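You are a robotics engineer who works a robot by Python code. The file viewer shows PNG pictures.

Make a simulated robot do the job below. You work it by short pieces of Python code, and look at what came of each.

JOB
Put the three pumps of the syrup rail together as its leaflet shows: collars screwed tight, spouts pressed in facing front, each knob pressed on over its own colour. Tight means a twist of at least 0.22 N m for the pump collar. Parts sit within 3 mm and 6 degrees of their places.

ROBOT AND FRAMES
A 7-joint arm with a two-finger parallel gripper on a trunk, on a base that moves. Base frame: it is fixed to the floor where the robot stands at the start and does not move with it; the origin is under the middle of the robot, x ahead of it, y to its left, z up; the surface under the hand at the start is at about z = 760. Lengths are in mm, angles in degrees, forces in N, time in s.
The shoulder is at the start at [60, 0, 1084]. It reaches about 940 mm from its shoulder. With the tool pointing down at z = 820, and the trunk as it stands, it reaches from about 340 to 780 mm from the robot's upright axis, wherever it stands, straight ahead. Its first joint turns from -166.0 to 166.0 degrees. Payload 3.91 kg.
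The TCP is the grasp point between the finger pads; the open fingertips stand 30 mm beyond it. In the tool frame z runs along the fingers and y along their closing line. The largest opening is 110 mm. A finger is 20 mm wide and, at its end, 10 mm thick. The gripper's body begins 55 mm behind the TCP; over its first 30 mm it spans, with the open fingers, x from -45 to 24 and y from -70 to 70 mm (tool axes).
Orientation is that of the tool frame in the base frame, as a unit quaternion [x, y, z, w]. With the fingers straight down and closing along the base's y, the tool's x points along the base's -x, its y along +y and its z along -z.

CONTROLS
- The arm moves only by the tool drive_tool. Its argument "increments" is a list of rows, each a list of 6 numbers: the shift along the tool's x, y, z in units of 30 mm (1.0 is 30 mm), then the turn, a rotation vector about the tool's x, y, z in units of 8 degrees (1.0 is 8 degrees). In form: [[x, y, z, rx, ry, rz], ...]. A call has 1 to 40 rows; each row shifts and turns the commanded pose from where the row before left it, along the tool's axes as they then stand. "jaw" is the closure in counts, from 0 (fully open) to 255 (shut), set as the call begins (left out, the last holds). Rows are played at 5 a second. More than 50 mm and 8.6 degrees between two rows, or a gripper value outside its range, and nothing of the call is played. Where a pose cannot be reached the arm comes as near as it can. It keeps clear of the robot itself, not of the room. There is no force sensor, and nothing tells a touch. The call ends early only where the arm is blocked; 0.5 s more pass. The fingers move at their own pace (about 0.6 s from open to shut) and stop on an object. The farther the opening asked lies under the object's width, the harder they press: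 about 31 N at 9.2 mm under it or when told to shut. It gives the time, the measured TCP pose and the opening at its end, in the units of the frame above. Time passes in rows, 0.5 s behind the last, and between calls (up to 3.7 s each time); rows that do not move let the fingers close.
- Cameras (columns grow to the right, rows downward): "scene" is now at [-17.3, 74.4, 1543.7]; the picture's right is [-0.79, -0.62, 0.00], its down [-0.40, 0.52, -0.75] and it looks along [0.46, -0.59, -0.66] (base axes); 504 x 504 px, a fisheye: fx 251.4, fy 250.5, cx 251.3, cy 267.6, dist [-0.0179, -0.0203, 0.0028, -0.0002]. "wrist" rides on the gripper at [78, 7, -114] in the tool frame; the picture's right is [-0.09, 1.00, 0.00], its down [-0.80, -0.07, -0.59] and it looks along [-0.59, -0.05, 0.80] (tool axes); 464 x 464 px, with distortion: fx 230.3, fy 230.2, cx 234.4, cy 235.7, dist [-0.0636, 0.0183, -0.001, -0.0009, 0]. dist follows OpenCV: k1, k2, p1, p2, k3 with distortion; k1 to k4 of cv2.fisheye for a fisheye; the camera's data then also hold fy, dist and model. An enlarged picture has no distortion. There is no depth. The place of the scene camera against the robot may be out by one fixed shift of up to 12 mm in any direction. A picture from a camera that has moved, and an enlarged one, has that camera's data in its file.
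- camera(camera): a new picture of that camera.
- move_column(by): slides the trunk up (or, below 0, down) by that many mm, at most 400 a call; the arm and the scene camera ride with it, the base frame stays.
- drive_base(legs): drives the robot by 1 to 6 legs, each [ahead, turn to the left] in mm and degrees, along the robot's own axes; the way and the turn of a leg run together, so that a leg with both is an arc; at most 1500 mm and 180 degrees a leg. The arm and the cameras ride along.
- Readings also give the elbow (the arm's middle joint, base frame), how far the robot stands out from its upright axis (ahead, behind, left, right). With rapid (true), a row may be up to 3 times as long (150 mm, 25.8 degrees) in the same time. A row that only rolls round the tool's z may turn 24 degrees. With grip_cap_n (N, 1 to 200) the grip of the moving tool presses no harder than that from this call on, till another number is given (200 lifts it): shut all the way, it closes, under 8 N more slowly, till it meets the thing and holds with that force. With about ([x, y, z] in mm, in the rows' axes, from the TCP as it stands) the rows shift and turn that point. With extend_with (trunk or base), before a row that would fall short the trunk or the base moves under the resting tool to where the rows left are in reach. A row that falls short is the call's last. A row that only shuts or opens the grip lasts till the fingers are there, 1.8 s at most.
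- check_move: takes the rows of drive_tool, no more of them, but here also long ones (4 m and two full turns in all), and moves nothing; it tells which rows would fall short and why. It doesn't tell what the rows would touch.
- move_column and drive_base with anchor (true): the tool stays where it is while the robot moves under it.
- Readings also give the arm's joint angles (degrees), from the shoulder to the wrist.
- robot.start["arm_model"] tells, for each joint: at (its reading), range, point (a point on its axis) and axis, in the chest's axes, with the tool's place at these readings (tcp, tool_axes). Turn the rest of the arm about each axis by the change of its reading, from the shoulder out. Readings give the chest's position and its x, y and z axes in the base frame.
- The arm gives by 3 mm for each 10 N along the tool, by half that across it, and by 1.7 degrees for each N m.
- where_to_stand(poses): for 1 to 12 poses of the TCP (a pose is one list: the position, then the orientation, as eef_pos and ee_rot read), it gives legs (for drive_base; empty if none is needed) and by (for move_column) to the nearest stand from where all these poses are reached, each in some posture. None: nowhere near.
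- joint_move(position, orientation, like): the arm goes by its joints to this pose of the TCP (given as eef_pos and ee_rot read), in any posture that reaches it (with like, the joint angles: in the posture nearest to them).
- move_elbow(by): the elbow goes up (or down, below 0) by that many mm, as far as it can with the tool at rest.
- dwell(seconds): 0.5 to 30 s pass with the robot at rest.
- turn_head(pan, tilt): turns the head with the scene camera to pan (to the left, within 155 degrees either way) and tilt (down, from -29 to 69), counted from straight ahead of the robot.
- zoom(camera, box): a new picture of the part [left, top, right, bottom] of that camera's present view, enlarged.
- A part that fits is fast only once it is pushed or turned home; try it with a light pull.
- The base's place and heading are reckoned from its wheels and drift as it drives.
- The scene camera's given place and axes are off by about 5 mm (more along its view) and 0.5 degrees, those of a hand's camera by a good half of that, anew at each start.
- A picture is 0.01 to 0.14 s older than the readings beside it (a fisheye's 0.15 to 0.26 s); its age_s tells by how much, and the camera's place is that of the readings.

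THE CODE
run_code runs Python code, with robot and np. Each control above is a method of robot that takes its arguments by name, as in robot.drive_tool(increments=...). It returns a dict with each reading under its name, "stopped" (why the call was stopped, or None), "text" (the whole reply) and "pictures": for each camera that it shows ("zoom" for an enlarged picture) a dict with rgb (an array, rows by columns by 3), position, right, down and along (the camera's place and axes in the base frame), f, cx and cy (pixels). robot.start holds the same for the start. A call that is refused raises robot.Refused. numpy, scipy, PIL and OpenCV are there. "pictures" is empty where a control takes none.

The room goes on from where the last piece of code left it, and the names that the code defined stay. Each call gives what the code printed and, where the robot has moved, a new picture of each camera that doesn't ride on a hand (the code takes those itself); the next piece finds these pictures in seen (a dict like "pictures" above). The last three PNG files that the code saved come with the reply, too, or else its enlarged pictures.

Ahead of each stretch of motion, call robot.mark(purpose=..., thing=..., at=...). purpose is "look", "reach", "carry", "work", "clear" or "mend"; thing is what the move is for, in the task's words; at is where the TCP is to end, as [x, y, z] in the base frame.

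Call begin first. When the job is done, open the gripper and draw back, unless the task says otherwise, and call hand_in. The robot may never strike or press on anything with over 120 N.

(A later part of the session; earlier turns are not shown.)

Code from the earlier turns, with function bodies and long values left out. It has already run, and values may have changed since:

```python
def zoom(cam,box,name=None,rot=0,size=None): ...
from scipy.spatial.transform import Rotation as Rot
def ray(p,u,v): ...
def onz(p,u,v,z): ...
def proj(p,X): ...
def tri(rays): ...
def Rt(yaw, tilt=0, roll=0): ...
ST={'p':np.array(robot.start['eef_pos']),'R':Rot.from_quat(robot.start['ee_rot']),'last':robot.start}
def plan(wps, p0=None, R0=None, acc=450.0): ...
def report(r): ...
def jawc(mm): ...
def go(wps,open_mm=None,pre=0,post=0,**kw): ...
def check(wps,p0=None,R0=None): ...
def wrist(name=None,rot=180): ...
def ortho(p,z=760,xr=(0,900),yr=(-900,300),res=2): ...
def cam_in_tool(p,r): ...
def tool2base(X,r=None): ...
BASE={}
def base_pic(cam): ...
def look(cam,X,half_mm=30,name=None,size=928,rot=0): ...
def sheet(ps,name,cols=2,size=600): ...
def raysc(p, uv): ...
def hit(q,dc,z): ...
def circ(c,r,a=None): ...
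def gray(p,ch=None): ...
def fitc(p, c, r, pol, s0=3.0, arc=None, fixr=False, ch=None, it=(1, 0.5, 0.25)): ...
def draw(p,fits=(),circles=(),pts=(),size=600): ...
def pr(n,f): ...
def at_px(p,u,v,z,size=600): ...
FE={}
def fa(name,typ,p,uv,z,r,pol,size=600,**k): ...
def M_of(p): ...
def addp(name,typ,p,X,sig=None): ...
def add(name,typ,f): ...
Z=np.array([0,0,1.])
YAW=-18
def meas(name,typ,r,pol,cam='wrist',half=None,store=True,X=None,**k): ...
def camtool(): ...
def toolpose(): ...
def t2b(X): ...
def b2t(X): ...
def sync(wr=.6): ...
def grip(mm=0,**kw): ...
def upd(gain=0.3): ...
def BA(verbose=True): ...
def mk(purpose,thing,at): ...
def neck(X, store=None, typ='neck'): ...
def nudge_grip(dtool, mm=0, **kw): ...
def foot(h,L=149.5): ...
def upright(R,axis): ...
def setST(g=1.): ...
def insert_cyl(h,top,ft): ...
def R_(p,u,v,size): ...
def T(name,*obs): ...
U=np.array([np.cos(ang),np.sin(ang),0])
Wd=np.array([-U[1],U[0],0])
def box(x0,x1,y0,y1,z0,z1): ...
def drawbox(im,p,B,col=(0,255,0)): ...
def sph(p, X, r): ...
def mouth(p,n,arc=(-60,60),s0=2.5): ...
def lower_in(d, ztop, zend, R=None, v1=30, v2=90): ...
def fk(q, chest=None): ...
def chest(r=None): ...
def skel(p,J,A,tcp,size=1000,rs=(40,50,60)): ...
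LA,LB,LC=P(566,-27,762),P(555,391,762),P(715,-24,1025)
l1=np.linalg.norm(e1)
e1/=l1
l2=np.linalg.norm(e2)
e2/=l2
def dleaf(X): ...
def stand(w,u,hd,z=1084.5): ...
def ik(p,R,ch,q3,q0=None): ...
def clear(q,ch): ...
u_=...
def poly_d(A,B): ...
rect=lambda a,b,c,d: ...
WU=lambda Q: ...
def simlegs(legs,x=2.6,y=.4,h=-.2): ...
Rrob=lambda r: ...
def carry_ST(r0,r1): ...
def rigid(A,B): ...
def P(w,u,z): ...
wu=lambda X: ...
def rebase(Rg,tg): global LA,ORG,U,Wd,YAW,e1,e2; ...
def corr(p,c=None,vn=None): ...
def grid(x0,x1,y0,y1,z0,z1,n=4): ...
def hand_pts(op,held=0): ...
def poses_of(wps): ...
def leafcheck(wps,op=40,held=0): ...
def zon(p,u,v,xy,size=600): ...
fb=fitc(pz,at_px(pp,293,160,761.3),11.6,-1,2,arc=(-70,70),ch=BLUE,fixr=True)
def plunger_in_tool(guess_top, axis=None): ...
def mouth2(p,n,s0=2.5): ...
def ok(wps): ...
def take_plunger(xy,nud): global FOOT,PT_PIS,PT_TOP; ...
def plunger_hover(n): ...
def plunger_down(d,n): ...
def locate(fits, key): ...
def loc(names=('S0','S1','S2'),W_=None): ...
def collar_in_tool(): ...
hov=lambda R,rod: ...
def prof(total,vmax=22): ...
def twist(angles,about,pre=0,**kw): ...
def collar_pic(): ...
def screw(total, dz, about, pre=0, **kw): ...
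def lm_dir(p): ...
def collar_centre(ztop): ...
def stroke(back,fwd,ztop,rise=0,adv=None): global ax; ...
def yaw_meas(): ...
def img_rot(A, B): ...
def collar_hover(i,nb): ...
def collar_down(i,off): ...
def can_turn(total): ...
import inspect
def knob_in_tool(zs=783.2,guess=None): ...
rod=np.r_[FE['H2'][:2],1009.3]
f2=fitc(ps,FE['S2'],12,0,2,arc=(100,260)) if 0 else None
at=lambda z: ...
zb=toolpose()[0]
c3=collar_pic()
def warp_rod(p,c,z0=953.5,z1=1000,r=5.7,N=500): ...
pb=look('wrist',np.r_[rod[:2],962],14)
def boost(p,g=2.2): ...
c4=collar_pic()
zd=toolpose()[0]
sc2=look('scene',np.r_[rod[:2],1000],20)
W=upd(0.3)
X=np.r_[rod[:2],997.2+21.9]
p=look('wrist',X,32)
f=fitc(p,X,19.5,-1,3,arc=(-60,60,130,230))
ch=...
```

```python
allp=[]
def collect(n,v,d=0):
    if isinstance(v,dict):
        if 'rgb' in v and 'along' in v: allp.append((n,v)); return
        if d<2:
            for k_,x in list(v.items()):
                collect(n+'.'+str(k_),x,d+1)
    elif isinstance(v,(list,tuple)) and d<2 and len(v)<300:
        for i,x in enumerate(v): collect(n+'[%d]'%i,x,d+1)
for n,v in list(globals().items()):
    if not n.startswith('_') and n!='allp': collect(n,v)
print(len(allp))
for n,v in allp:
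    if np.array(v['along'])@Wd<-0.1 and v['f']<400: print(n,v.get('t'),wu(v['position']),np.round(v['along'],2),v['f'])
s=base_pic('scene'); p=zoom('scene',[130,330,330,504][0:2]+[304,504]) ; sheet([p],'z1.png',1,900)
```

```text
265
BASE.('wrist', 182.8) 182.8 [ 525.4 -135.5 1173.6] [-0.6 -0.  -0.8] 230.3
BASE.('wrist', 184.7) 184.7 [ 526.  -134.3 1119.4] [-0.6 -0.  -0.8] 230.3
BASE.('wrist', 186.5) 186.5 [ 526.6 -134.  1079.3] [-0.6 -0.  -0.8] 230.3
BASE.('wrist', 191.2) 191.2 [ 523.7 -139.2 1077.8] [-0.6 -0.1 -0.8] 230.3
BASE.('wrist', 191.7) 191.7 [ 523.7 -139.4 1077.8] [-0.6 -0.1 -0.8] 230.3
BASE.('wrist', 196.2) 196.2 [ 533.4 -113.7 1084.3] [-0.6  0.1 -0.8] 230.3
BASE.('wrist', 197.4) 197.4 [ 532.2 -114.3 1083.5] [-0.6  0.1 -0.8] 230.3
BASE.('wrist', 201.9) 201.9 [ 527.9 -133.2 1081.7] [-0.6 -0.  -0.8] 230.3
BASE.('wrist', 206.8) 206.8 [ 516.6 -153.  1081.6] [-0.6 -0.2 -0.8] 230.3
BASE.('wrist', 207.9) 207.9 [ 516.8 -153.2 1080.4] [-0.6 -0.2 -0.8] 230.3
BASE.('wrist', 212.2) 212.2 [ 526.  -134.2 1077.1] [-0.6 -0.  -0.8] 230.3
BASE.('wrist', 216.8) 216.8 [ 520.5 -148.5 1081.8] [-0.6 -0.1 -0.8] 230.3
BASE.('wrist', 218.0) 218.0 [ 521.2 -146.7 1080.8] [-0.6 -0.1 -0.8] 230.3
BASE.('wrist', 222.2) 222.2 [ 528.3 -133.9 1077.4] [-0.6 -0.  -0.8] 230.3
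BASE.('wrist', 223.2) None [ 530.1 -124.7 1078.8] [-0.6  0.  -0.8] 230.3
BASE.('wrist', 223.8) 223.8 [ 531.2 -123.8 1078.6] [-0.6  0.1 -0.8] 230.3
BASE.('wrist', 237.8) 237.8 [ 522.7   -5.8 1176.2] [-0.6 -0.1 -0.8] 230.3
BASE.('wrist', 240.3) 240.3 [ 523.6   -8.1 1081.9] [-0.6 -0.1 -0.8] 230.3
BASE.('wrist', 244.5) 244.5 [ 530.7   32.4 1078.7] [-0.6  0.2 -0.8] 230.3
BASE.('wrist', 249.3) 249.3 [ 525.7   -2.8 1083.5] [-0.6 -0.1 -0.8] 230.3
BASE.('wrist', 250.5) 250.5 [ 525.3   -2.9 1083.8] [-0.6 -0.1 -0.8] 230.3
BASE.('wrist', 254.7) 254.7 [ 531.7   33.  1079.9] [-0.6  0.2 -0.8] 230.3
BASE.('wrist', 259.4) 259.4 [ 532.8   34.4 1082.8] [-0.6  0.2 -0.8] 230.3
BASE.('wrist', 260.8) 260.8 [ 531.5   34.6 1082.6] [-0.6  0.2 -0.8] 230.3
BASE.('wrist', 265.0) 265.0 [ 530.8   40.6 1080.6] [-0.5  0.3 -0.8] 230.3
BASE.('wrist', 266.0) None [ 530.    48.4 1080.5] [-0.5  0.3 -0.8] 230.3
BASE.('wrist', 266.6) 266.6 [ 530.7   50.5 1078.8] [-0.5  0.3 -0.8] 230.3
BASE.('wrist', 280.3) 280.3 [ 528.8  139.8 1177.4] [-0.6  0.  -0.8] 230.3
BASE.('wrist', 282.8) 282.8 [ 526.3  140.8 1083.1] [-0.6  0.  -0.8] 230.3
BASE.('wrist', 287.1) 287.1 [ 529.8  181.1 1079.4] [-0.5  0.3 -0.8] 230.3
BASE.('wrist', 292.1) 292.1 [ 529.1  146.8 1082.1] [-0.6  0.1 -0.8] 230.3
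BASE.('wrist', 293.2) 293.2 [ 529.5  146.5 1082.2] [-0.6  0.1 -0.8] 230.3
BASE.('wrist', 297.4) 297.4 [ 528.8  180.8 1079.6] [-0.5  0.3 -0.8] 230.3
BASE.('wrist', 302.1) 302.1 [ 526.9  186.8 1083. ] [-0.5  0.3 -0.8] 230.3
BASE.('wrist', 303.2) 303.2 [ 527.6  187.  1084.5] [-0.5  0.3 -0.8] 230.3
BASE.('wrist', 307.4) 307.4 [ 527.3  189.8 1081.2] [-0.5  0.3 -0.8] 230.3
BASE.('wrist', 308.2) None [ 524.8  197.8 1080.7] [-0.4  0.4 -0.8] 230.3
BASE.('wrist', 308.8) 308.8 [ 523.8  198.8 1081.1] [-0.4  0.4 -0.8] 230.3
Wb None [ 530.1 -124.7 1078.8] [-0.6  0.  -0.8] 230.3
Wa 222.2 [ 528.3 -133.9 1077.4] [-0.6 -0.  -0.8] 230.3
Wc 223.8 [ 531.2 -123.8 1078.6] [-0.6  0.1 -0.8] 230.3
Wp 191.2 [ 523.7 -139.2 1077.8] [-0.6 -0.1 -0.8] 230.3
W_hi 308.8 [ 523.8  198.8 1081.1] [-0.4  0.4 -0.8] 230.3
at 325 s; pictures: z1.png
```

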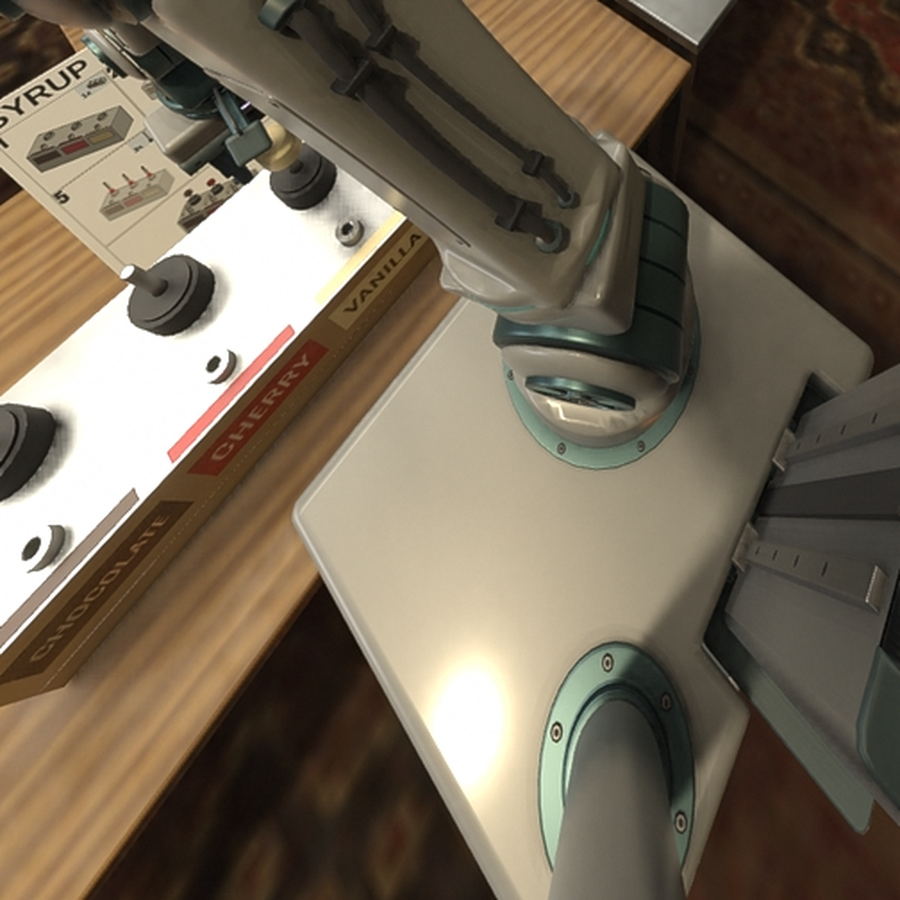

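```python
ks=[('wrist',182.8),('wrist',237.8),('wrist',280.3),('wrist',265.0)]
sheet([boost(BASE[k_],1.8) for k_ in ks],'z1.png',2,800)
```

```text
at 325 s; pictures: z1.png
```

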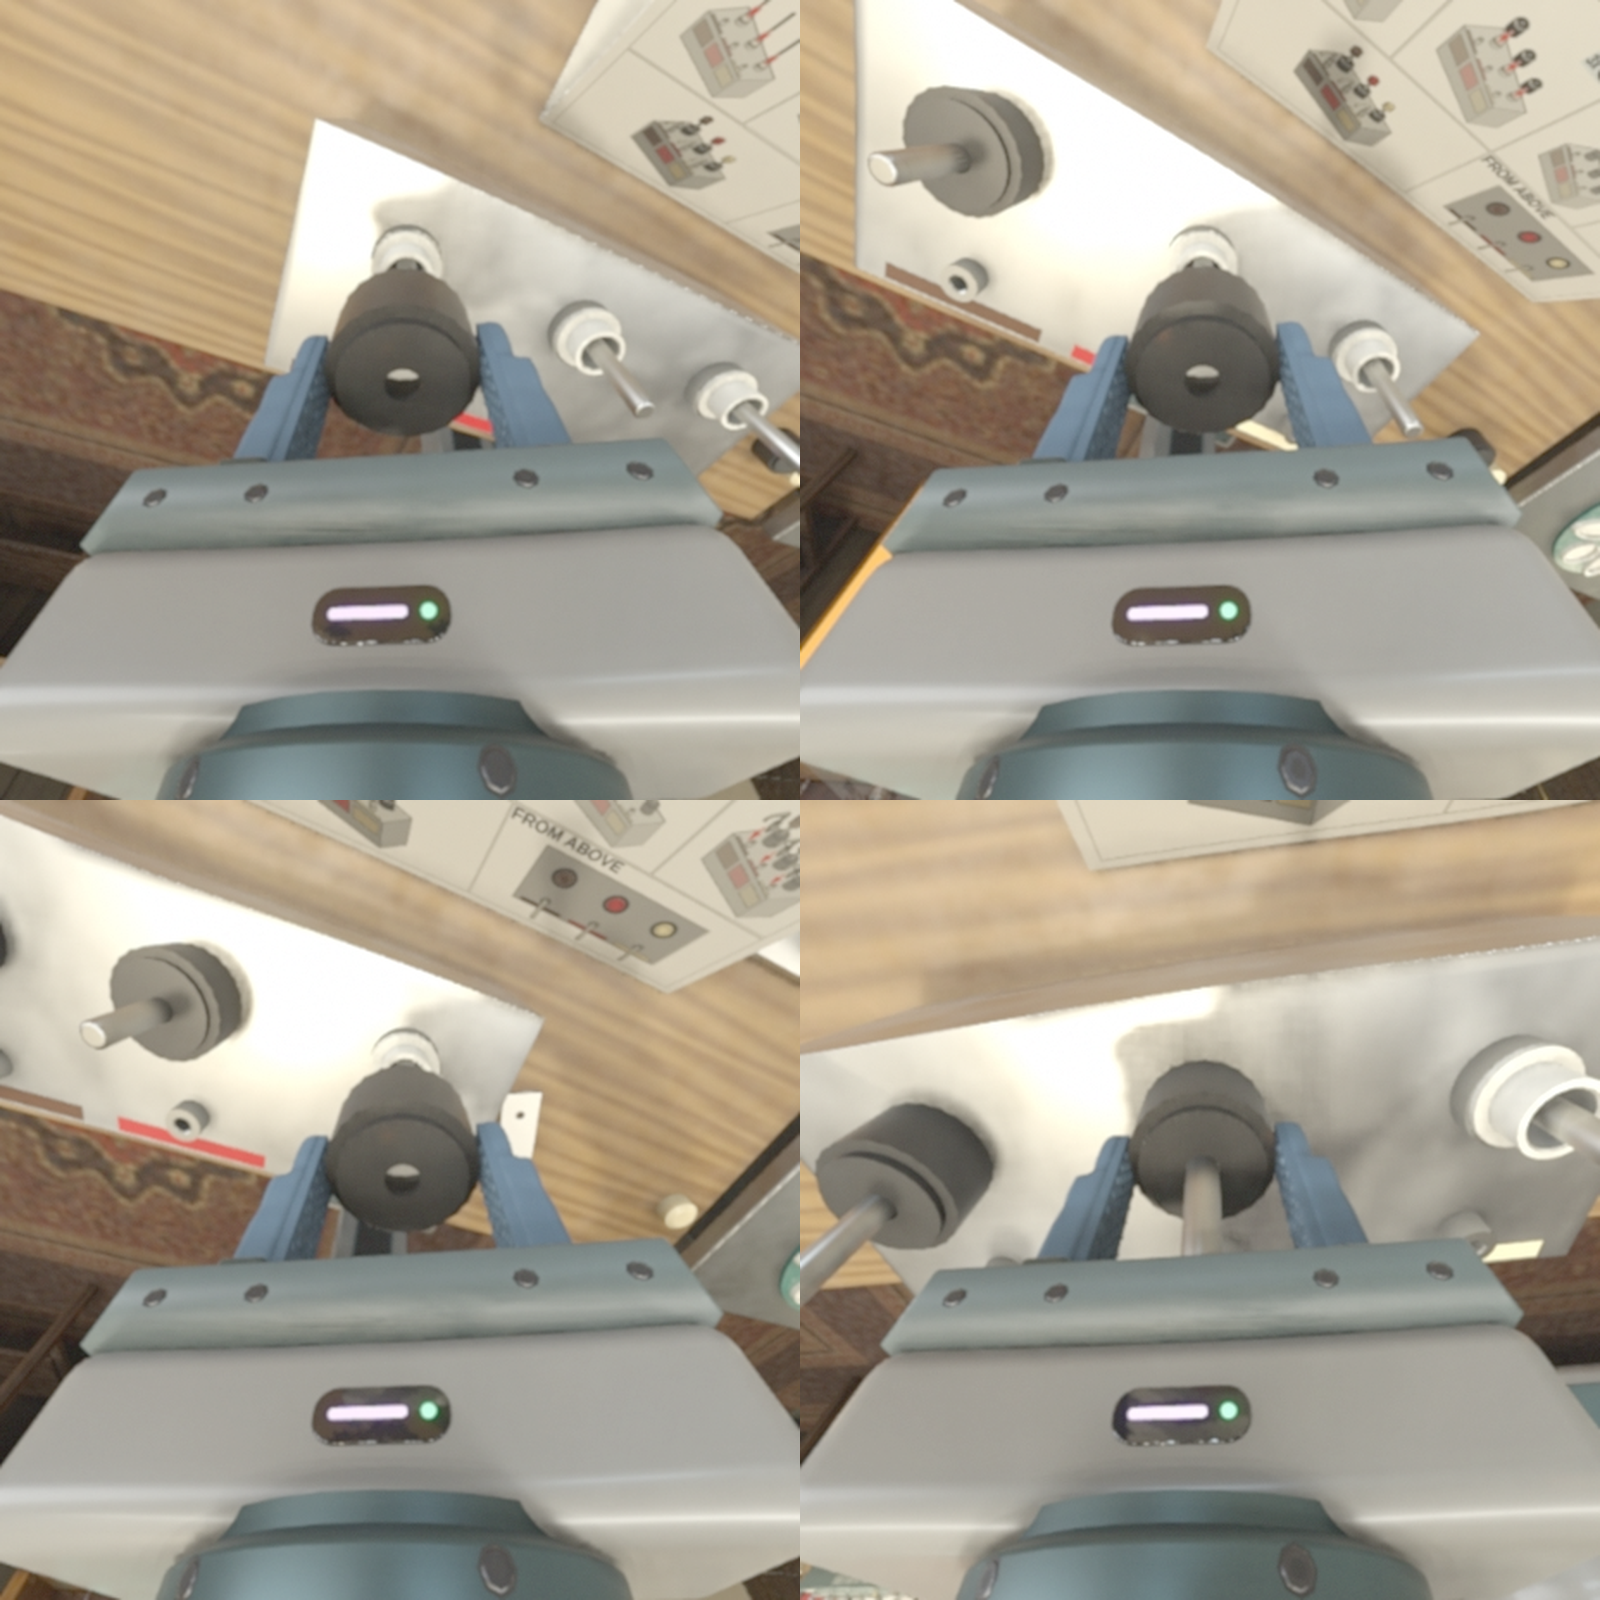

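```python
p['cam']='scene'; p['t']=ST['last']['time']
for z in [860,876,900,940]:
    print(z,'corner',wu(at_px(p,293,512,z,900)),'edge',wu(at_px(p,468,305,z,900)),'flange',wu(at_px(p,600,370,z,900)))
print('table edge',wu(at_px(p,320,572,761.3,900)),wu(at_px(p,688,62,761.3,900)))
print(robot.start['arm_model'])
ch=stand(148,257,-19,1161.5)
for q3 in [-30,-20,-10,0,10,20,30]:
    R=Rt(-18.2,-14); out=[]
    for u in [108,228]:
        tp=P(792,u,772.5)-R.apply([0,0,19]); q,e=ik(tp,R,ch,q3); out.append(np.round(clear(q,ch)).tolist())
    print(q3,out)
```

```text
Traceback (most recent call last):
  File "code146", line 3, in <module>
    print(z,'corner',wu(at_px(p,293,512,z,900)),'edge',wu(at_px(p,468,305,z,900)),'flange',wu(at_px(p,600,370,z,900)))
                        ~~~~~^^^^^^^^^^^^^^^^^
  File "code12", line 59, in at_px
    return onz(corr(p),*sc(u,v,p['rgb'].shape[0]/size),z)
                        ~~^^^^^^^^^^^^^^^^^^^^^^^^^^^^
TypeError: 'dict' object is not callable
at 325 s; pictures: none, as the robot has not moved
```

```python
def sc(u,v,s): return (u+.5)*s-.5,(v+.5)*s-.5
for z in [860,876,900,940]:
    print(z,'corner',wu(at_px(p,293,512,z,900)),'edge',wu(at_px(p,468,305,z,900)),'flange',wu(at_px(p,600,370,z,900)))
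print('table edge',wu(at_px(p,320,572,761.3,900)),wu(at_px(p,688,62,761.3,900)))
print(robot.start['arm_model'])
ch=stand(148,257,-19,1161.5)
for q3 in [-30,-20,-10,0,10,20,30]:
    R=Rt(-18.2,-14); out=[]
    for u in [108,228]:
        tp=P(792,u,772.5)-R.apply([0,0,19]); q,e=ik(tp,R,ch,q3); out.append(np.round(clear(q,ch)).tolist())
    print(q3,out)
```

```text
860 corner [250.7  10.8 860. ] edge [241.5 199.2 860. ] flange [ 99.4 244.6 860. ]
876 corner [246.1  14.4 876. ] edge [237.  198.8 876. ] flange [ 98.  243.2 876. ]
900 corner [239.1  19.7 900. ] edge [230.4 198.2 900. ] flange [ 95.8 241.2 900. ]
940 corner [227.5  28.6 940. ] edge [219.2 197.2 940. ] flange [ 92.1 237.8 940. ]
table edge [224.7 -15.4 761.3] [230.6 624.1 761.3]
{'at': [53.53, 10.09, 53.51, 104.12, -8.62, 70.04, 2.52], 'range': [[-164.0, 164.0], [-84.0, 118.0], [-147.0, 147.0], [2.0, 147.0], [-164.0, 164.0], [-115.0, 115.0], [-172.0, 172.0]], 'point': [[60.0, 0.0, -159.9], [60.0, 0.0, 0.1], [71.8, -16.1, 112.3], [137.1, -53.3, 370.2], [255.3, -53.8, 367.2], [478.8, -44.0, 286.0], [478.8, -44.0, 216.0]], 'axis': [[0.0, 0.0, -1.0], [0.8042, 0.5944, 0.0001], [0.1041, -0.141, 0.9845], [0.0077, 0.99, 0.1409], [0.9391, 0.0413, -0.3412], [-0.0439, 0.999, 0.0], [0.0002, 0.0, -1.0]], 'slides': [False, False, False, False, False, False, False], 'tcp': [478.8, -44.0, 81.0], 'tool_axes': [[-1.0, 0.0, -0.0002], [0.0, 1.0, 0.0], [0.0002, 0.0, -1.0]]}
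-30 [[16.0, 87.0, 91.0, 54.0, 161.0], [27.0, 90.0, 94.0, 56.0, 159.0]]
-20 [[21.0, 87.0, 91.0, 54.0, 163.0], [32.0, 90.0, 94.0, 56.0, 166.0]]
-10 [[25.0, 87.0, 91.0, 54.0, 163.0], [35.0, 90.0, 94.0, 56.0, 169.0]]
0 [[28.0, 87.0, 91.0, 54.0, 161.0], [36.0, 90.0, 94.0, 56.0, 170.0]]
10 [[29.0, 87.0, 91.0, 54.0, 156.0], [36.0, 90.0, 94.0, 56.0, 167.0]]
20 [[29.0, 87.0, 91.0, 54.0, 148.0], [34.0, 90.0, 94.0, 56.0, 161.0]]
30 [[26.0, 87.0, 91.0, 54.0, 138.0], [30.0, 90.0, 94.0, 56.0, 152.0]]
at 325 s; pictures: none, as the robot has not moved
```

```python
Rk=Rt(YAW,-14); p0=ST['p'].copy()
e_=P(480,125,1105)
wps=[(np.r_[p0[:2],1078],None,180,18),(e_,Rk,200)]
leafcheck(wps,70); ok(wps)
mk('clear','cream (vanilla) knob',e_)
r0=go(wps,open_mm=68); W=upd(0.3); loc()
mk('reach','red (cherry) knob',e_+117*Wd)
r1=robot.drive_base(legs=[[117,0]]); report(r1); carry_ST(r0,r1); print(r1['text'])
W=upd(0.3); sheet([W],'z1.png',1,800)
```

```text
hand to leaflet 207 at [ 451.8  165.1 1040.1] rows 5
5 every row is in reach
t 326.8 pos [ 411.1 -270.5 1104.8] err [-2.7 -0.6 -0.2] roterr [0.01 0.19 0.11] open 68.4 stop None q [-30.5, 19.7, -15.2, 112.6, 9.7, 62.4, 9.3]
  cam err [-1.  -0.7 -0.2] [0.01 0.17 0.02]
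  S0 off [ 0.5 -0.1] rms 0.03 n 56;  S1 off [ 0.2 -0.3] rms 0.02 n 72;  S2 off [ 0.1 -0.2] rms 0.02 n 62;
loc [0.21, -0.27, 0.01, 0.01, 0.02, -0.05] res mm [0.07, 0.07, 0.05]
t 328.5 pos [ 525.  -307.2 1104.6] err [111.7 -37.1  -0.3] roterr [0.01 0.14 0.09] open 68.4 stop None q [-30.5, 19.7, -15.1, 112.6, 9.7, 62.4, 9.3]
time: 328.5
eef_pos: [525.0, -307.2, 1104.6]
ee_rot: [0.156, 0.98, 0.019, -0.122]
opening: 68.4
joint angles: [-30.5, 19.7, -15.1, 112.6, 9.7, 62.4, 9.3]
elbow: [286.6, -293.8, 1508.4]
trunk travel left (down, up): [-607.0, 3.0]
robot x, y, heading: [70.1, -295.4, -18.5]
stands out: [539.0, 250.0, 258.0, 258.0]
chest position: [68.6, -295.6, 1161.9]
chest axes: [[0.9464, -0.323, -0.0002], [0.323, 0.9464, -0.0002], [0.0002, 0.0001, 1.0]]
head pan, tilt: [-52.0, 41.0]
  cam err [-2.5 -4.5  0.1] [ 0.05 -0.07 -0.36]
at 329 s; pictures: scene, z1.png
```

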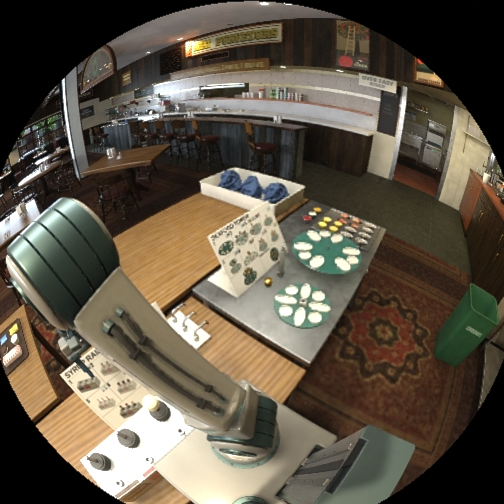

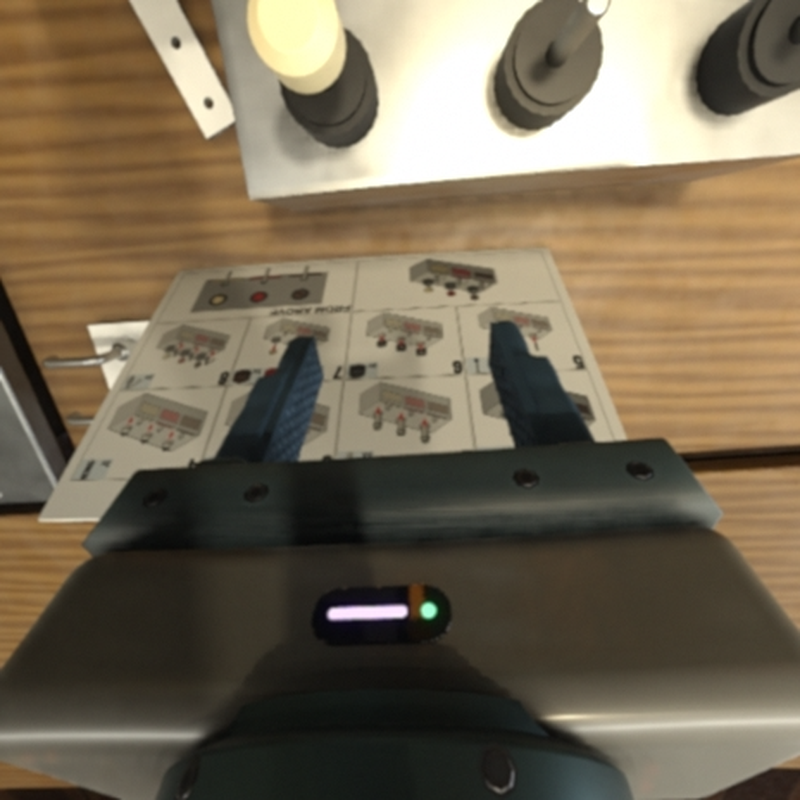

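```python
ST['p']=.5*(toolpose()[0]+np.array(r1['eef_pos'])); ST['R']=Rot.concatenate([toolpose()[1],Rot.from_quat(r1['ee_rot'])]).mean()
ims=[]
for nm in ['S0','S1','S2']:
    p=look('scene',FE[nm],14); ims.append(draw(p,circles=[(FE[nm],6.2),(FE[nm],12)]))
for nm in ['H0','H1','H2']:
    X=np.r_[FE[nm][:2],953.5]; p=look('wrist',X,34); ims.append(draw(p,circles=[(X,24),(FE[nm],28.5)]))
sheet(ims,'z1.png',3,600)
```

```text
at 329 s; pictures: z1.png
```

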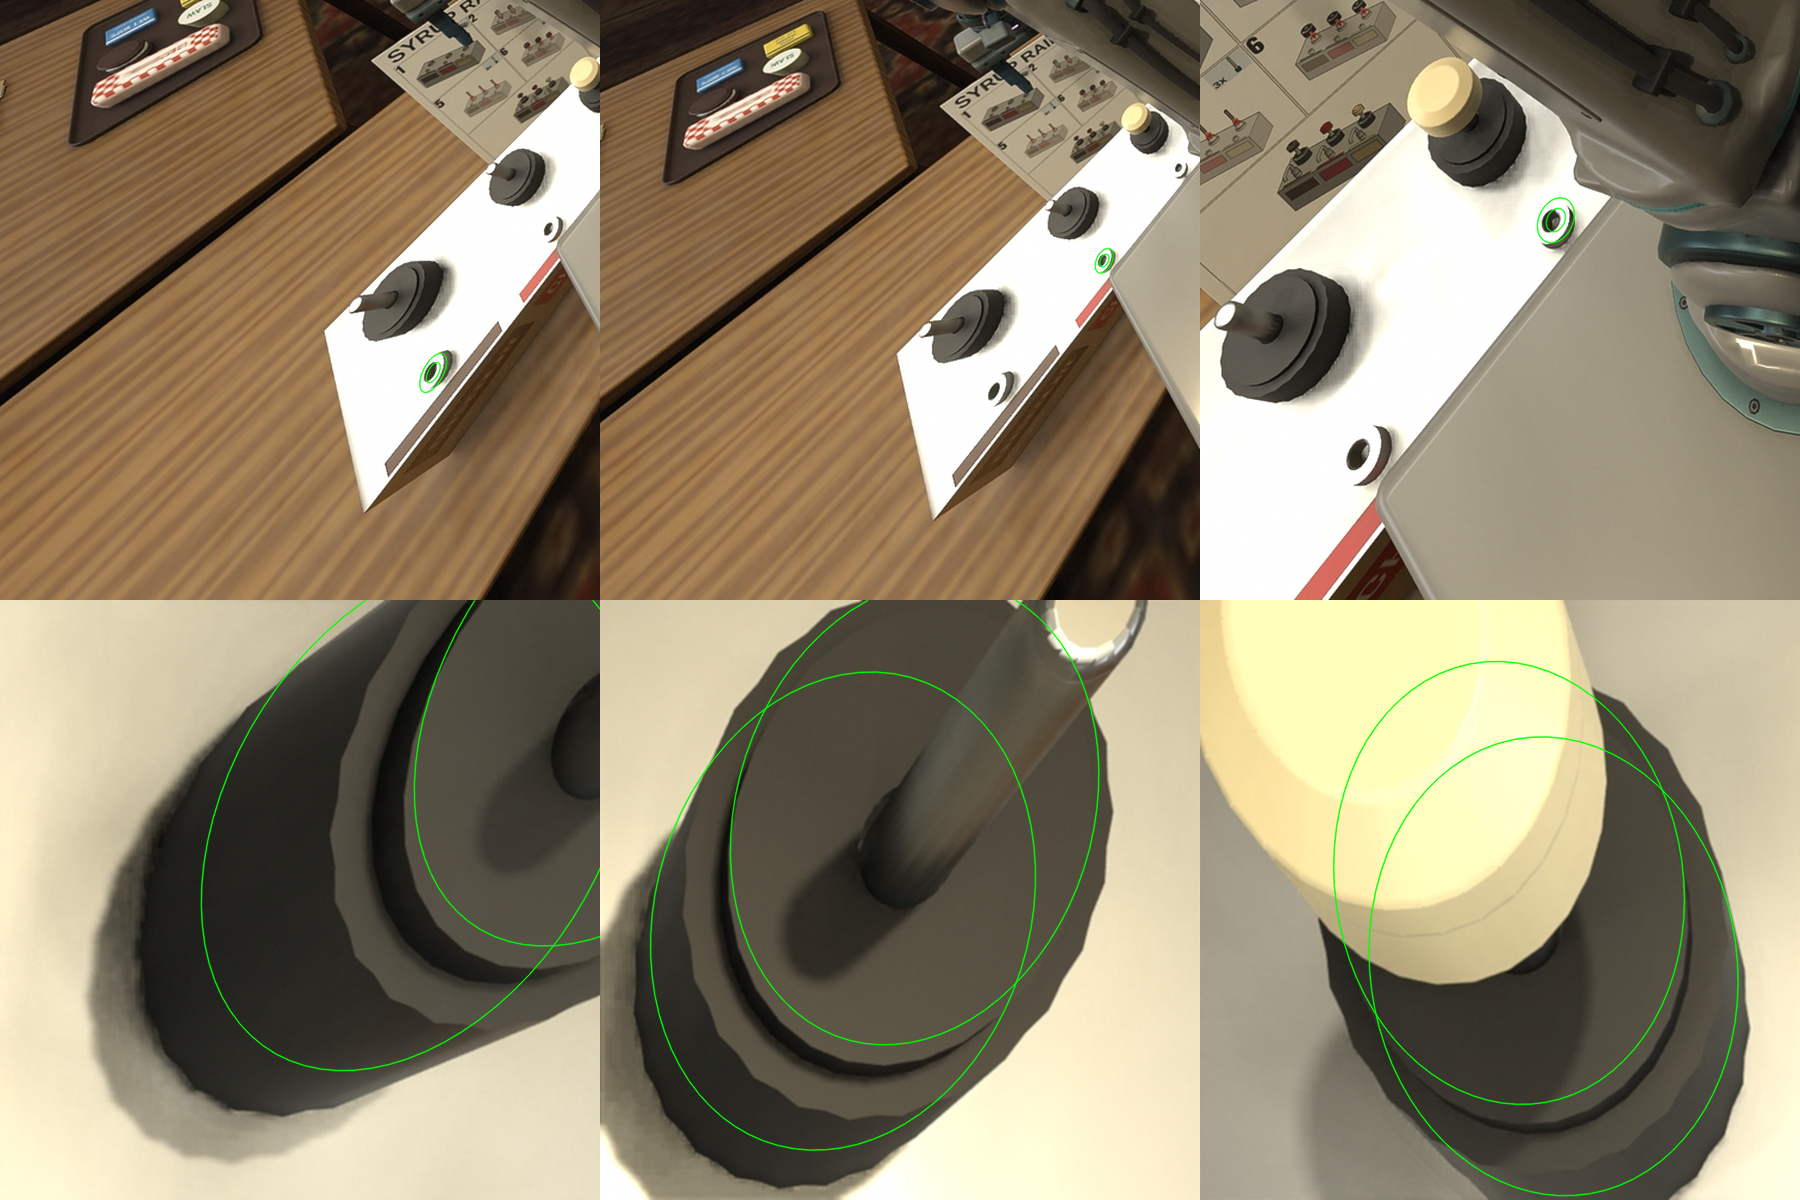

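```python
A=[];B=[]
for nm,arc in [('H0',(-60,40)),('H1',(-50,60)),('H2',(-40,50))]:
    X=np.r_[FE[nm][:2],953.5]; p=look('wrist',X,34); f=fitc(p,X+2*Wd,24,-1,1.5,arc=arc,fixr=True); pr(nm,f); A.append(X); B.append(f['c']); print(np.round(wu(f['c'])-wu(X),1))
Rg,tg=rigid(np.array(A),np.array(B))
tg=np.mean(np.array(B)-np.array(A),0); print(tg); rebase(Rot.identity(),tg)
Rk=Rt(YAW,-14)
def knob_grasp(X): return np.r_[X[:2],775.6]-Rk.apply([0,0,22])
kr=P(790,108,783.2); g=knob_grasp(kr); print(wu(g))
wps=[(P(745,110,1098),Rk,230,50),(P(826,108,1010),Rk,230,40),(P(826,108,890),Rk,200,25),(P(798,108,835),Rk,160,10),(g,Rk,100)]
leafcheck(wps,68); ok(wps)
ch=chest(); q0=np.array(ST['last']['joint angles'])
for p,R in poses_of(wps)[::2]:
    out=[]
    for q3 in [-15,0]:
        q,e=ik(p,R,ch,q3); out.append(np.round(clear(q,ch)).tolist())
    print(wu(p),np.round(q),out,round(dleaf(R.apply(hand_pts(68))+p).min()))
```

```text
H0 [461.99 -44.12 953.5 ] r 24.00 rms 0.05 n 19
[2.4 0.6 0. ]
H1 [ 419.9  -171.92  953.5 ] r 24.00 rms 0.05 n 22
[2.2 0.3 0. ]
H2 [ 377.91 -299.72  953.5 ] r 24.00 rms 0.05 n 18
[ 2.4 -0.3  0. ]
rot -0.01075918497889416 res [[0.1, 0.4], [0.1, 0.0], [-0.2, -0.4]]
[ 2.2 -0.9  0. ]
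[795.3 108.  796.9]
hand to leaflet 31 at [803.6 108.  845.9] rows 15
15 every row is in reach
[ 600.8  125.  1104.6] [-18.  20.   0. 111.   5.  62.  14.] [[242.0, 233.0, 143.0, 253.0, 524.0], [242.0, 233.0, 143.0, 253.0, 520.0]] 116
[ 619.7  123.  1103.7] [-17.  22.   0. 108.   4.  63.  14.] [[238.0, 229.0, 134.0, 242.0, 510.0], [238.0, 229.0, 134.0, 242.0, 506.0]] 99
[ 653.8  119.5 1102.1] [-17.  27.   0. 101.   4.  66.  14.] [[233.0, 224.0, 123.0, 224.0, 484.0], [233.0, 224.0, 123.0, 224.0, 481.0]] 70
[ 696.1  115.2 1099.3] [-16.  32.   0.  92.   4.  70.  13.] [[232.0, 223.0, 117.0, 206.0, 449.0], [232.0, 223.0, 117.0, 206.0, 446.0]] 44
[ 737.5  111.5 1088.7] [-15.  39.   0.  82.   4.  73.  13.] [[230.0, 221.0, 113.0, 188.0, 407.0], [230.0, 221.0, 113.0, 188.0, 405.0]] 38
[ 773.2  109.5 1065.1] [-14.  46.   0.  73.   3.  75.  12.] [[221.0, 212.0, 107.0, 165.0, 362.0], [221.0, 212.0, 107.0, 165.0, 361.0]] 45
[ 802.3  108.6 1033. ] [-14.  53.   0.  65.   3.  76.  12.] [[205.0, 198.0, 102.0, 140.0, 317.0], [206.0, 198.0, 102.0, 140.0, 316.0]] 75
[820.5 108.1 997.4] [-14.  58.   0.  60.   3.  75.  12.] [[182.0, 181.0, 98.0, 110.0, 278.0], [184.0, 181.0, 98.0, 110.0, 277.0]] 101
[825.8 108.  960. ] [-13.  62.   0.  58.   3.  73.  12.] [[155.0, 160.0, 91.0, 79.0, 251.0], [157.0, 160.0, 91.0, 79.0, 251.0]] 76
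[825.7 108.  922.1] [-13.  66.   0.  58.   3.  70.  11.] [[126.0, 138.0, 89.0, 51.0, 229.0], [129.0, 138.0, 89.0, 51.0, 228.0]] 49
[821.2 108.  888. ] [-14.  68.   0.  58.   3.  67.  11.] [[101.0, 119.0, 92.0, 39.0, 212.0], [103.0, 119.0, 92.0, 39.0, 211.0]] 37
[810.3 108.  859.4] [-14.  70.   0.  61.   4.  63.  11.] [[78.0, 100.0, 88.0, 36.0, 204.0], [81.0, 100.0, 88.0, 36.0, 203.0]] 34
[800.5 108.  835.9] [-14.  71.   0.  63.   4.  60.  11.] [[58.0, 87.0, 84.0, 35.0, 197.0], [62.0, 87.0, 84.0, 35.0, 195.0]] 33
[796.7 108.  816.4] [-14.  73.   0.  63.   4.  58.  11.] [[44.0, 83.0, 85.0, 41.0, 186.0], [48.0, 83.0, 85.0, 41.0, 184.0]] 39
[795.7 108.  801.9] [-14.  74.   0.  62.   4.  57.  11.] [[35.0, 84.0, 88.0, 47.0, 176.0], [39.0, 84.0, 88.0, 47.0, 174.0]] 45
at 329 s; pictures: scene, 709_zoom.png, 710_zoom.png, 711_zoom.png
```

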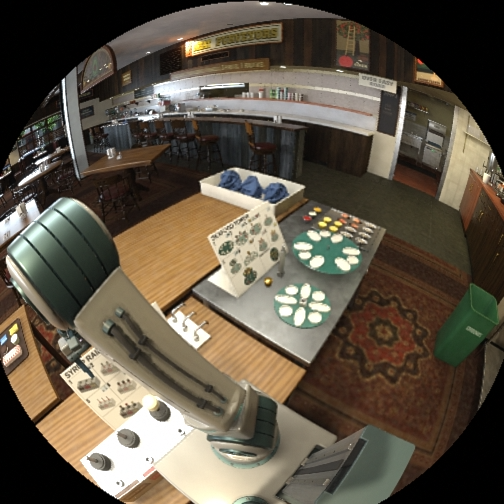

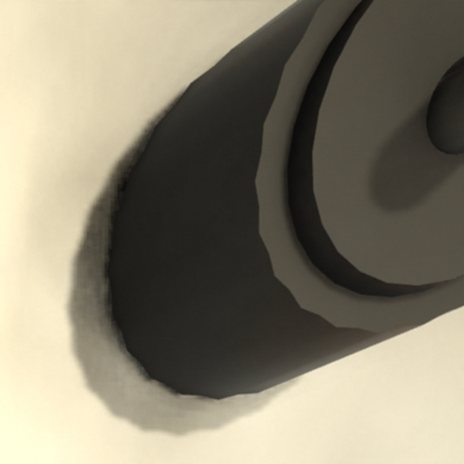

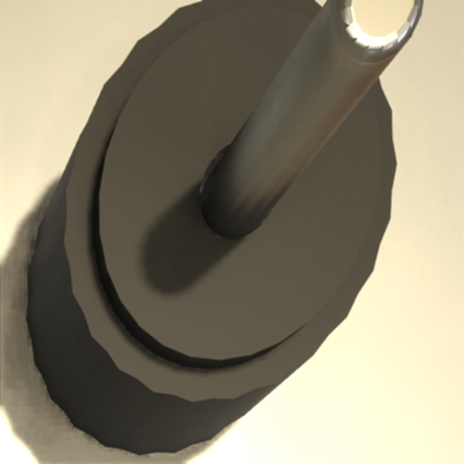

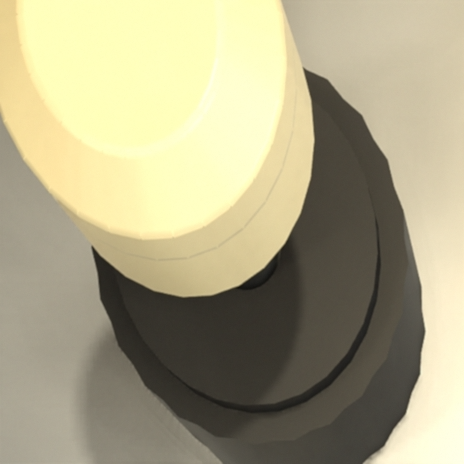

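```python
wps=[(P(745,110,1102),Rk,230,50),(P(826,108,1010),Rk,230,40),(P(826,108,915),Rk,200)]
ok(wps); mk('reach','red (cherry) knob',g)
r=go(wps); W=upd(0.3); print(np.round(clear(np.array(r['joint angles']),chest())))
p=look('wrist',kr,40)
sheet([W,draw(p,circles=[(kr,19.5)])],'z1.png',2,800)
```

```text
11 every row is in reach
t 331.1 pos [ 749.4 -361.8  916. ] err [-0.6  1.   1. ] roterr [0.01 0.19 0.11] open 68.4 stop None q [-18.5, 66.8, -10.9, 57.6, 13.7, 70.5, 6.0]
  cam err [ 0.9 -0.7  0.7] [-0.03  0.09 -0.01]
[123. 135.  90.  49. 226.]
at 331 s; pictures: scene, z1.png
```

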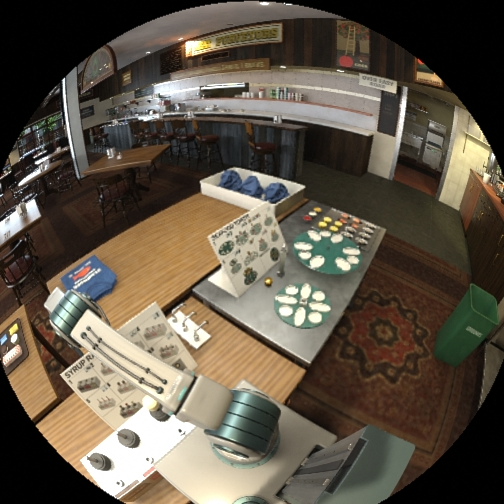

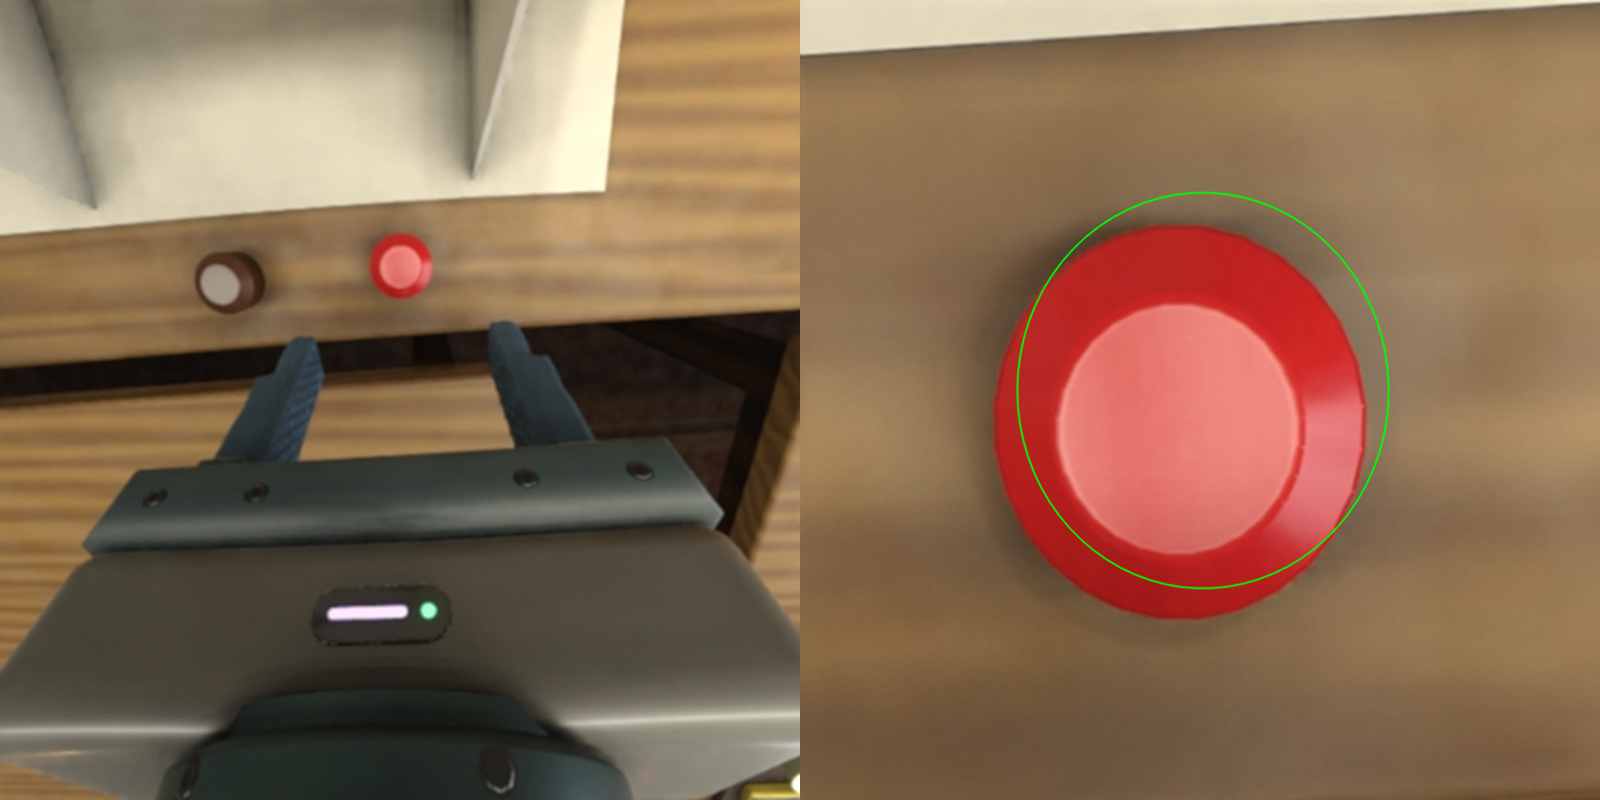

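```python
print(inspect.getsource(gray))
f=fitc(p,kr+3*Wd+2*U,19.5,1,3,ch=1); pr('red',f); kr=f['c']; print(wu(kr))
kb=np.r_[FE['KB'][:2],788.6]; pb=look('wrist',kb,36); fb=fitc(pb,kb,12.6,-1,3); pr('brown top',fb); print(wu(fb['c'])); FE['KB']=np.r_[fb['c'][:2],783.2]
g=knob_grasp(kr); u_=wu(g)[1]
wps=[(P(824,u_,888),Rk,160,20),(P(801,u_,838),Rk,160,10),(g,Rk,100)]
leafcheck(wps,60); ok(wps); mk('reach','red (cherry) knob',g)
r=go(wps,open_mm=58); W=upd(0.3); print(np.round(clear(np.array(r['joint angles']),chest())))
p=look('wrist',kr,32); f2=fitc(p,kr,19.5,1,3,ch=1,arc=(95,265)); pr('red',f2); print(b2t(np.r_[f2['c'][:2],775.6]))
sheet([draw(pb,[fb]),draw(p,[f2])],'z1.png',2,700)
```

```text
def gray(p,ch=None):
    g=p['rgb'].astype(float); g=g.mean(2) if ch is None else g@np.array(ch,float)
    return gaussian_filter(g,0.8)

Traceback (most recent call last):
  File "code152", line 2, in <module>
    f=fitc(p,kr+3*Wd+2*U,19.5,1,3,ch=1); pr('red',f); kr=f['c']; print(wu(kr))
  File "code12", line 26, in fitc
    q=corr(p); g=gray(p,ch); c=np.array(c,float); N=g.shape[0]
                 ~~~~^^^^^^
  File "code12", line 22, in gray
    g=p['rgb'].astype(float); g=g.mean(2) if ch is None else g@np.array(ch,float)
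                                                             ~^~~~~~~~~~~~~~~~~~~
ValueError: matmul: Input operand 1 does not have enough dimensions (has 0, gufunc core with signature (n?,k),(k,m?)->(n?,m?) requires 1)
at 331 s; pictures: none, as the robot has not moved
```

```python
RED=[-.5,1,0]
f=fitc(p,kr+3*Wd+2*U,19.5,1,3,ch=RED); pr('red',f); kr=f['c']; print(wu(kr))
assert f['rms']<.2 and abs(f['r']-19.5)<.6
kb=np.r_[FE['KB'][:2],788.6]; pb=look('wrist',kb,36); fb=fitc(pb,kb,12.6,-1,3); pr('brown top',fb); print(wu(fb['c'])); FE['KB']=np.r_[fb['c'][:2],783.2]
g=knob_grasp(kr); u_=wu(g)[1]
wps=[(P(824,u_,888),Rk,160,20),(P(801,u_,838),Rk,160,10),(g,Rk,100)]
leafcheck(wps,60); ok(wps); mk('reach','red (cherry) knob',g)
r=go(wps,open_mm=58); W=upd(0.3); print(np.round(clear(np.array(r['joint angles']),chest())))
p=look('wrist',kr,32); f2=fitc(p,kr,19.5,1,3,ch=RED,arc=(95,265)); pr('red',f2); print(b2t(np.r_[f2['c'][:2],775.6]))
sheet([draw(pb,[fb]),draw(p,[f2])],'z1.png',2,700)
```

```text
red [ 717.76 -354.96  783.2 ] r 19.66 rms 0.05 n 72
[793.  110.7 783.2]
brown top [ 682.02 -464.65  788.6 ] r 12.22 rms 0.08 n 72
[793.3 226.  788.6]
hand to leaflet 32 at [805.7 110.7 848.2] rows 6
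6 every row is in reach
t 332.7 pos [ 723.3 -356.1  796.8] err [ 0.5  0.5 -0.1] roterr [0.01 0.19 0.11] open 57.5 stop None q [-19.0, 75.8, -10.5, 60.7, 16.0, 58.7, 4.3]
  cam err [0.5 0.  0.3] [-0.09  0.11  0.23]
[ 34.  88.  92.  52. 170.]
red [ 716.39 -353.55  783.2 ] r 19.46 rms 0.04 n 34
[ 2.   0.8 22.8]
at 333 s; pictures: scene, z1.png
```

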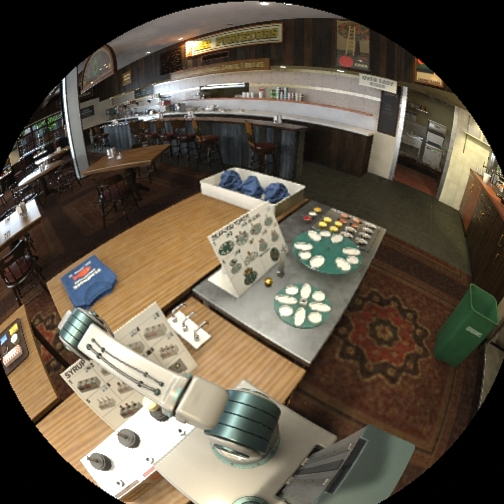

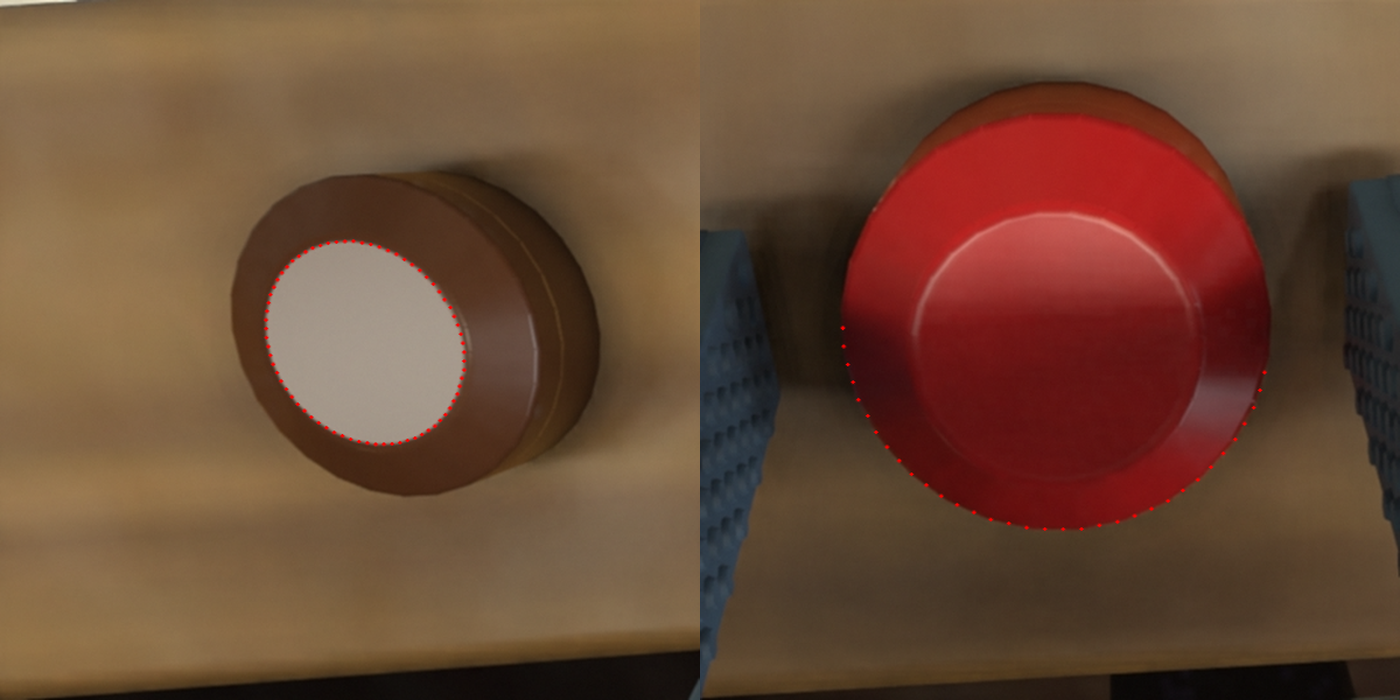

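```python
mk('reach','red (cherry) knob',ST['p']+ST['R'].apply([2,.8,.5]))
r=nudge_grip([2,.8,.5],0); W=upd(0)
def knob_held(ch,pol,guess,arc=(115,245)):
    p=look('wrist',guess,32); f=fitc(p,guess,19.5,pol,3,ch=ch,arc=arc,fixr=True); pr('shoulder',f)
    return p,f,b2t(np.r_[f['c'][:2],761.3]),toolpose()[1]
p,f,KB_,Rg_=knob_held(RED,1,f2['c']); print(KB_,b2t(np.r_[f['c'][:2],775.6]), np.degrees((Rg_*Rk.inv()).as_rotvec()))
Rq=Rg_; rod=np.r_[FE['H1'][:2],1009.3]; tgt=rod+8*Z-Rq.apply(KB_); print(wu(tgt))
u_=wu(ST['p'])[1]
wps=[(P(800,u_,836),Rk,160,10),(P(826,u_,890),Rk,200,25),(P(826,u_,1015),Rk,230,40),(P(745,100,1112),Rk,230,50),(P(520,40,1085),Rq,235,40),(np.r_[tgt[:2],1070],Rq,200,14),(tgt,Rq,80)]
leafcheck(wps,40,42); ok(wps)
sheet([draw(p,[f])],'z1.png',1,700)
```

```text
t 333.7 pos [ 721.4 -355.1  797.7] err [0.1 0.  0.7] roterr [0.04 0.14 0.18] open 39.1 stop None q [-19.1, 75.5, -10.5, 61.4, 16.0, 58.4, 4.3]
  cam err [ 1.1 -0.2  0.7] [-0.02  0.04 -0.01]
shoulder [ 716.26 -353.29  783.2 ] r 19.50 rms 0.04 n 24
[-2.6  0.  36.8] [ 0.9  0.  23. ] [-0.   0.1  0. ]
[ 459.4   29.7 1053.7]
hand to leaflet 33 at [801.3 109.7 837.2] rows 17
17 every row is in reach
at 334 s; pictures: scene, z1.png
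```

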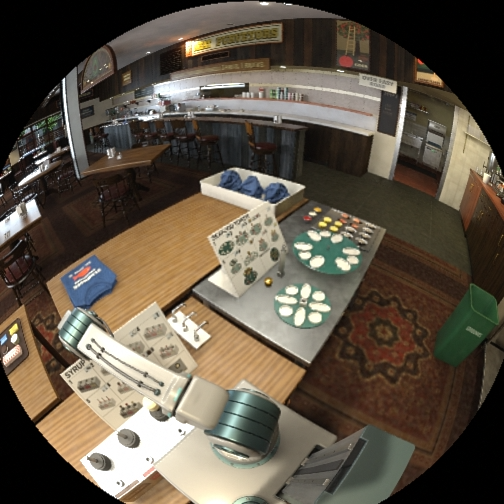

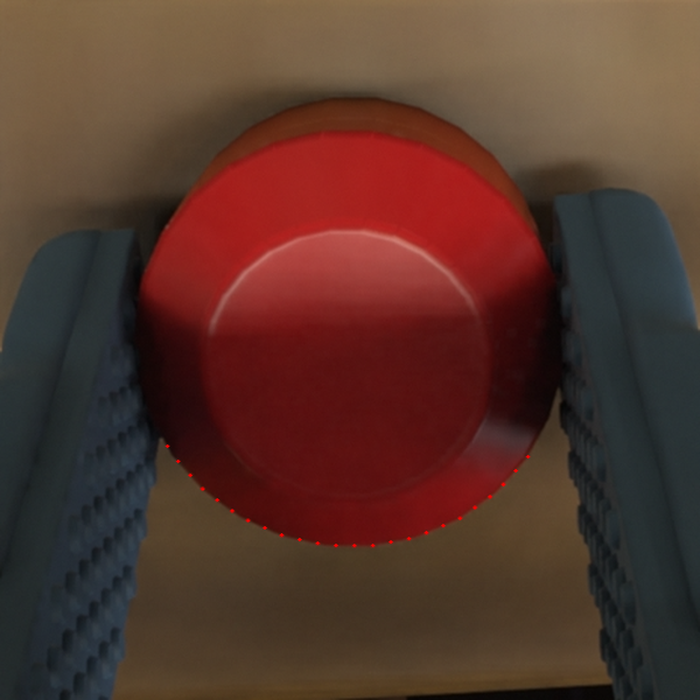

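```python
mk('carry','red (cherry) knob',tgt)
r=go(wps); W=upd(0.3); c0=collar_pic(); loc()
def knob_hover(i):
    rod=np.r_[FE['H%d'%i][:2],1009.3]; pa=look('wrist',np.r_[rod[:2],965],40)
    fr=fitc(pa,np.r_[rod[:2],953.5],24,-1,2,arc=(-60,60),fixr=True); pr('rim',fr); print('off',fr['c'][:2]-rod[:2],'knob foot',t2b(KB_)-rod)
    ims=[W,draw(pa,[fr])]
    for j in (0,1):
        if j!=i: q=look('wrist',FE['R%d'%j],14); ims.append(draw(q,circles=[(np.r_[FE['H%d'%j][:2],1009.3],4.3)]))
    sheet(ims,'z1.png',len(ims),600); return fr
fr=knob_hover(1)
```

```text
t 337.6 pos [ 425.  -175.1 1052.1] err [-1.1 -1.2 -1.6] roterr [-0.01 -0.23  0.07] open 39.1 stop None q [-44.1, 15.6, -6.2, 129.7, 13.9, 46.8, 26.8]
  cam err [-0.3 -0.8 -1.3] [ 0.03 -0.07  0.04]
  S0 off [-0.6  0.4] rms 0.01 n 63;  S1 off [-0.6  0.8] rms 0.01 n 67;  S2 off [-0.5  1.5] rms 0.02 n 62;
loc [-0.37, 1.23, -0.47, -0.01, -0.0, -0.06] res mm [0.04, 0.05, 0.08]
rim [ 420.12 -171.93  953.5 ] r 24.00 rms 0.08 n 22
off [ 0.1 -0.1] knob foot [ 0.5 -1.6  7.7]
at 338 s; pictures: scene, z1.png
```

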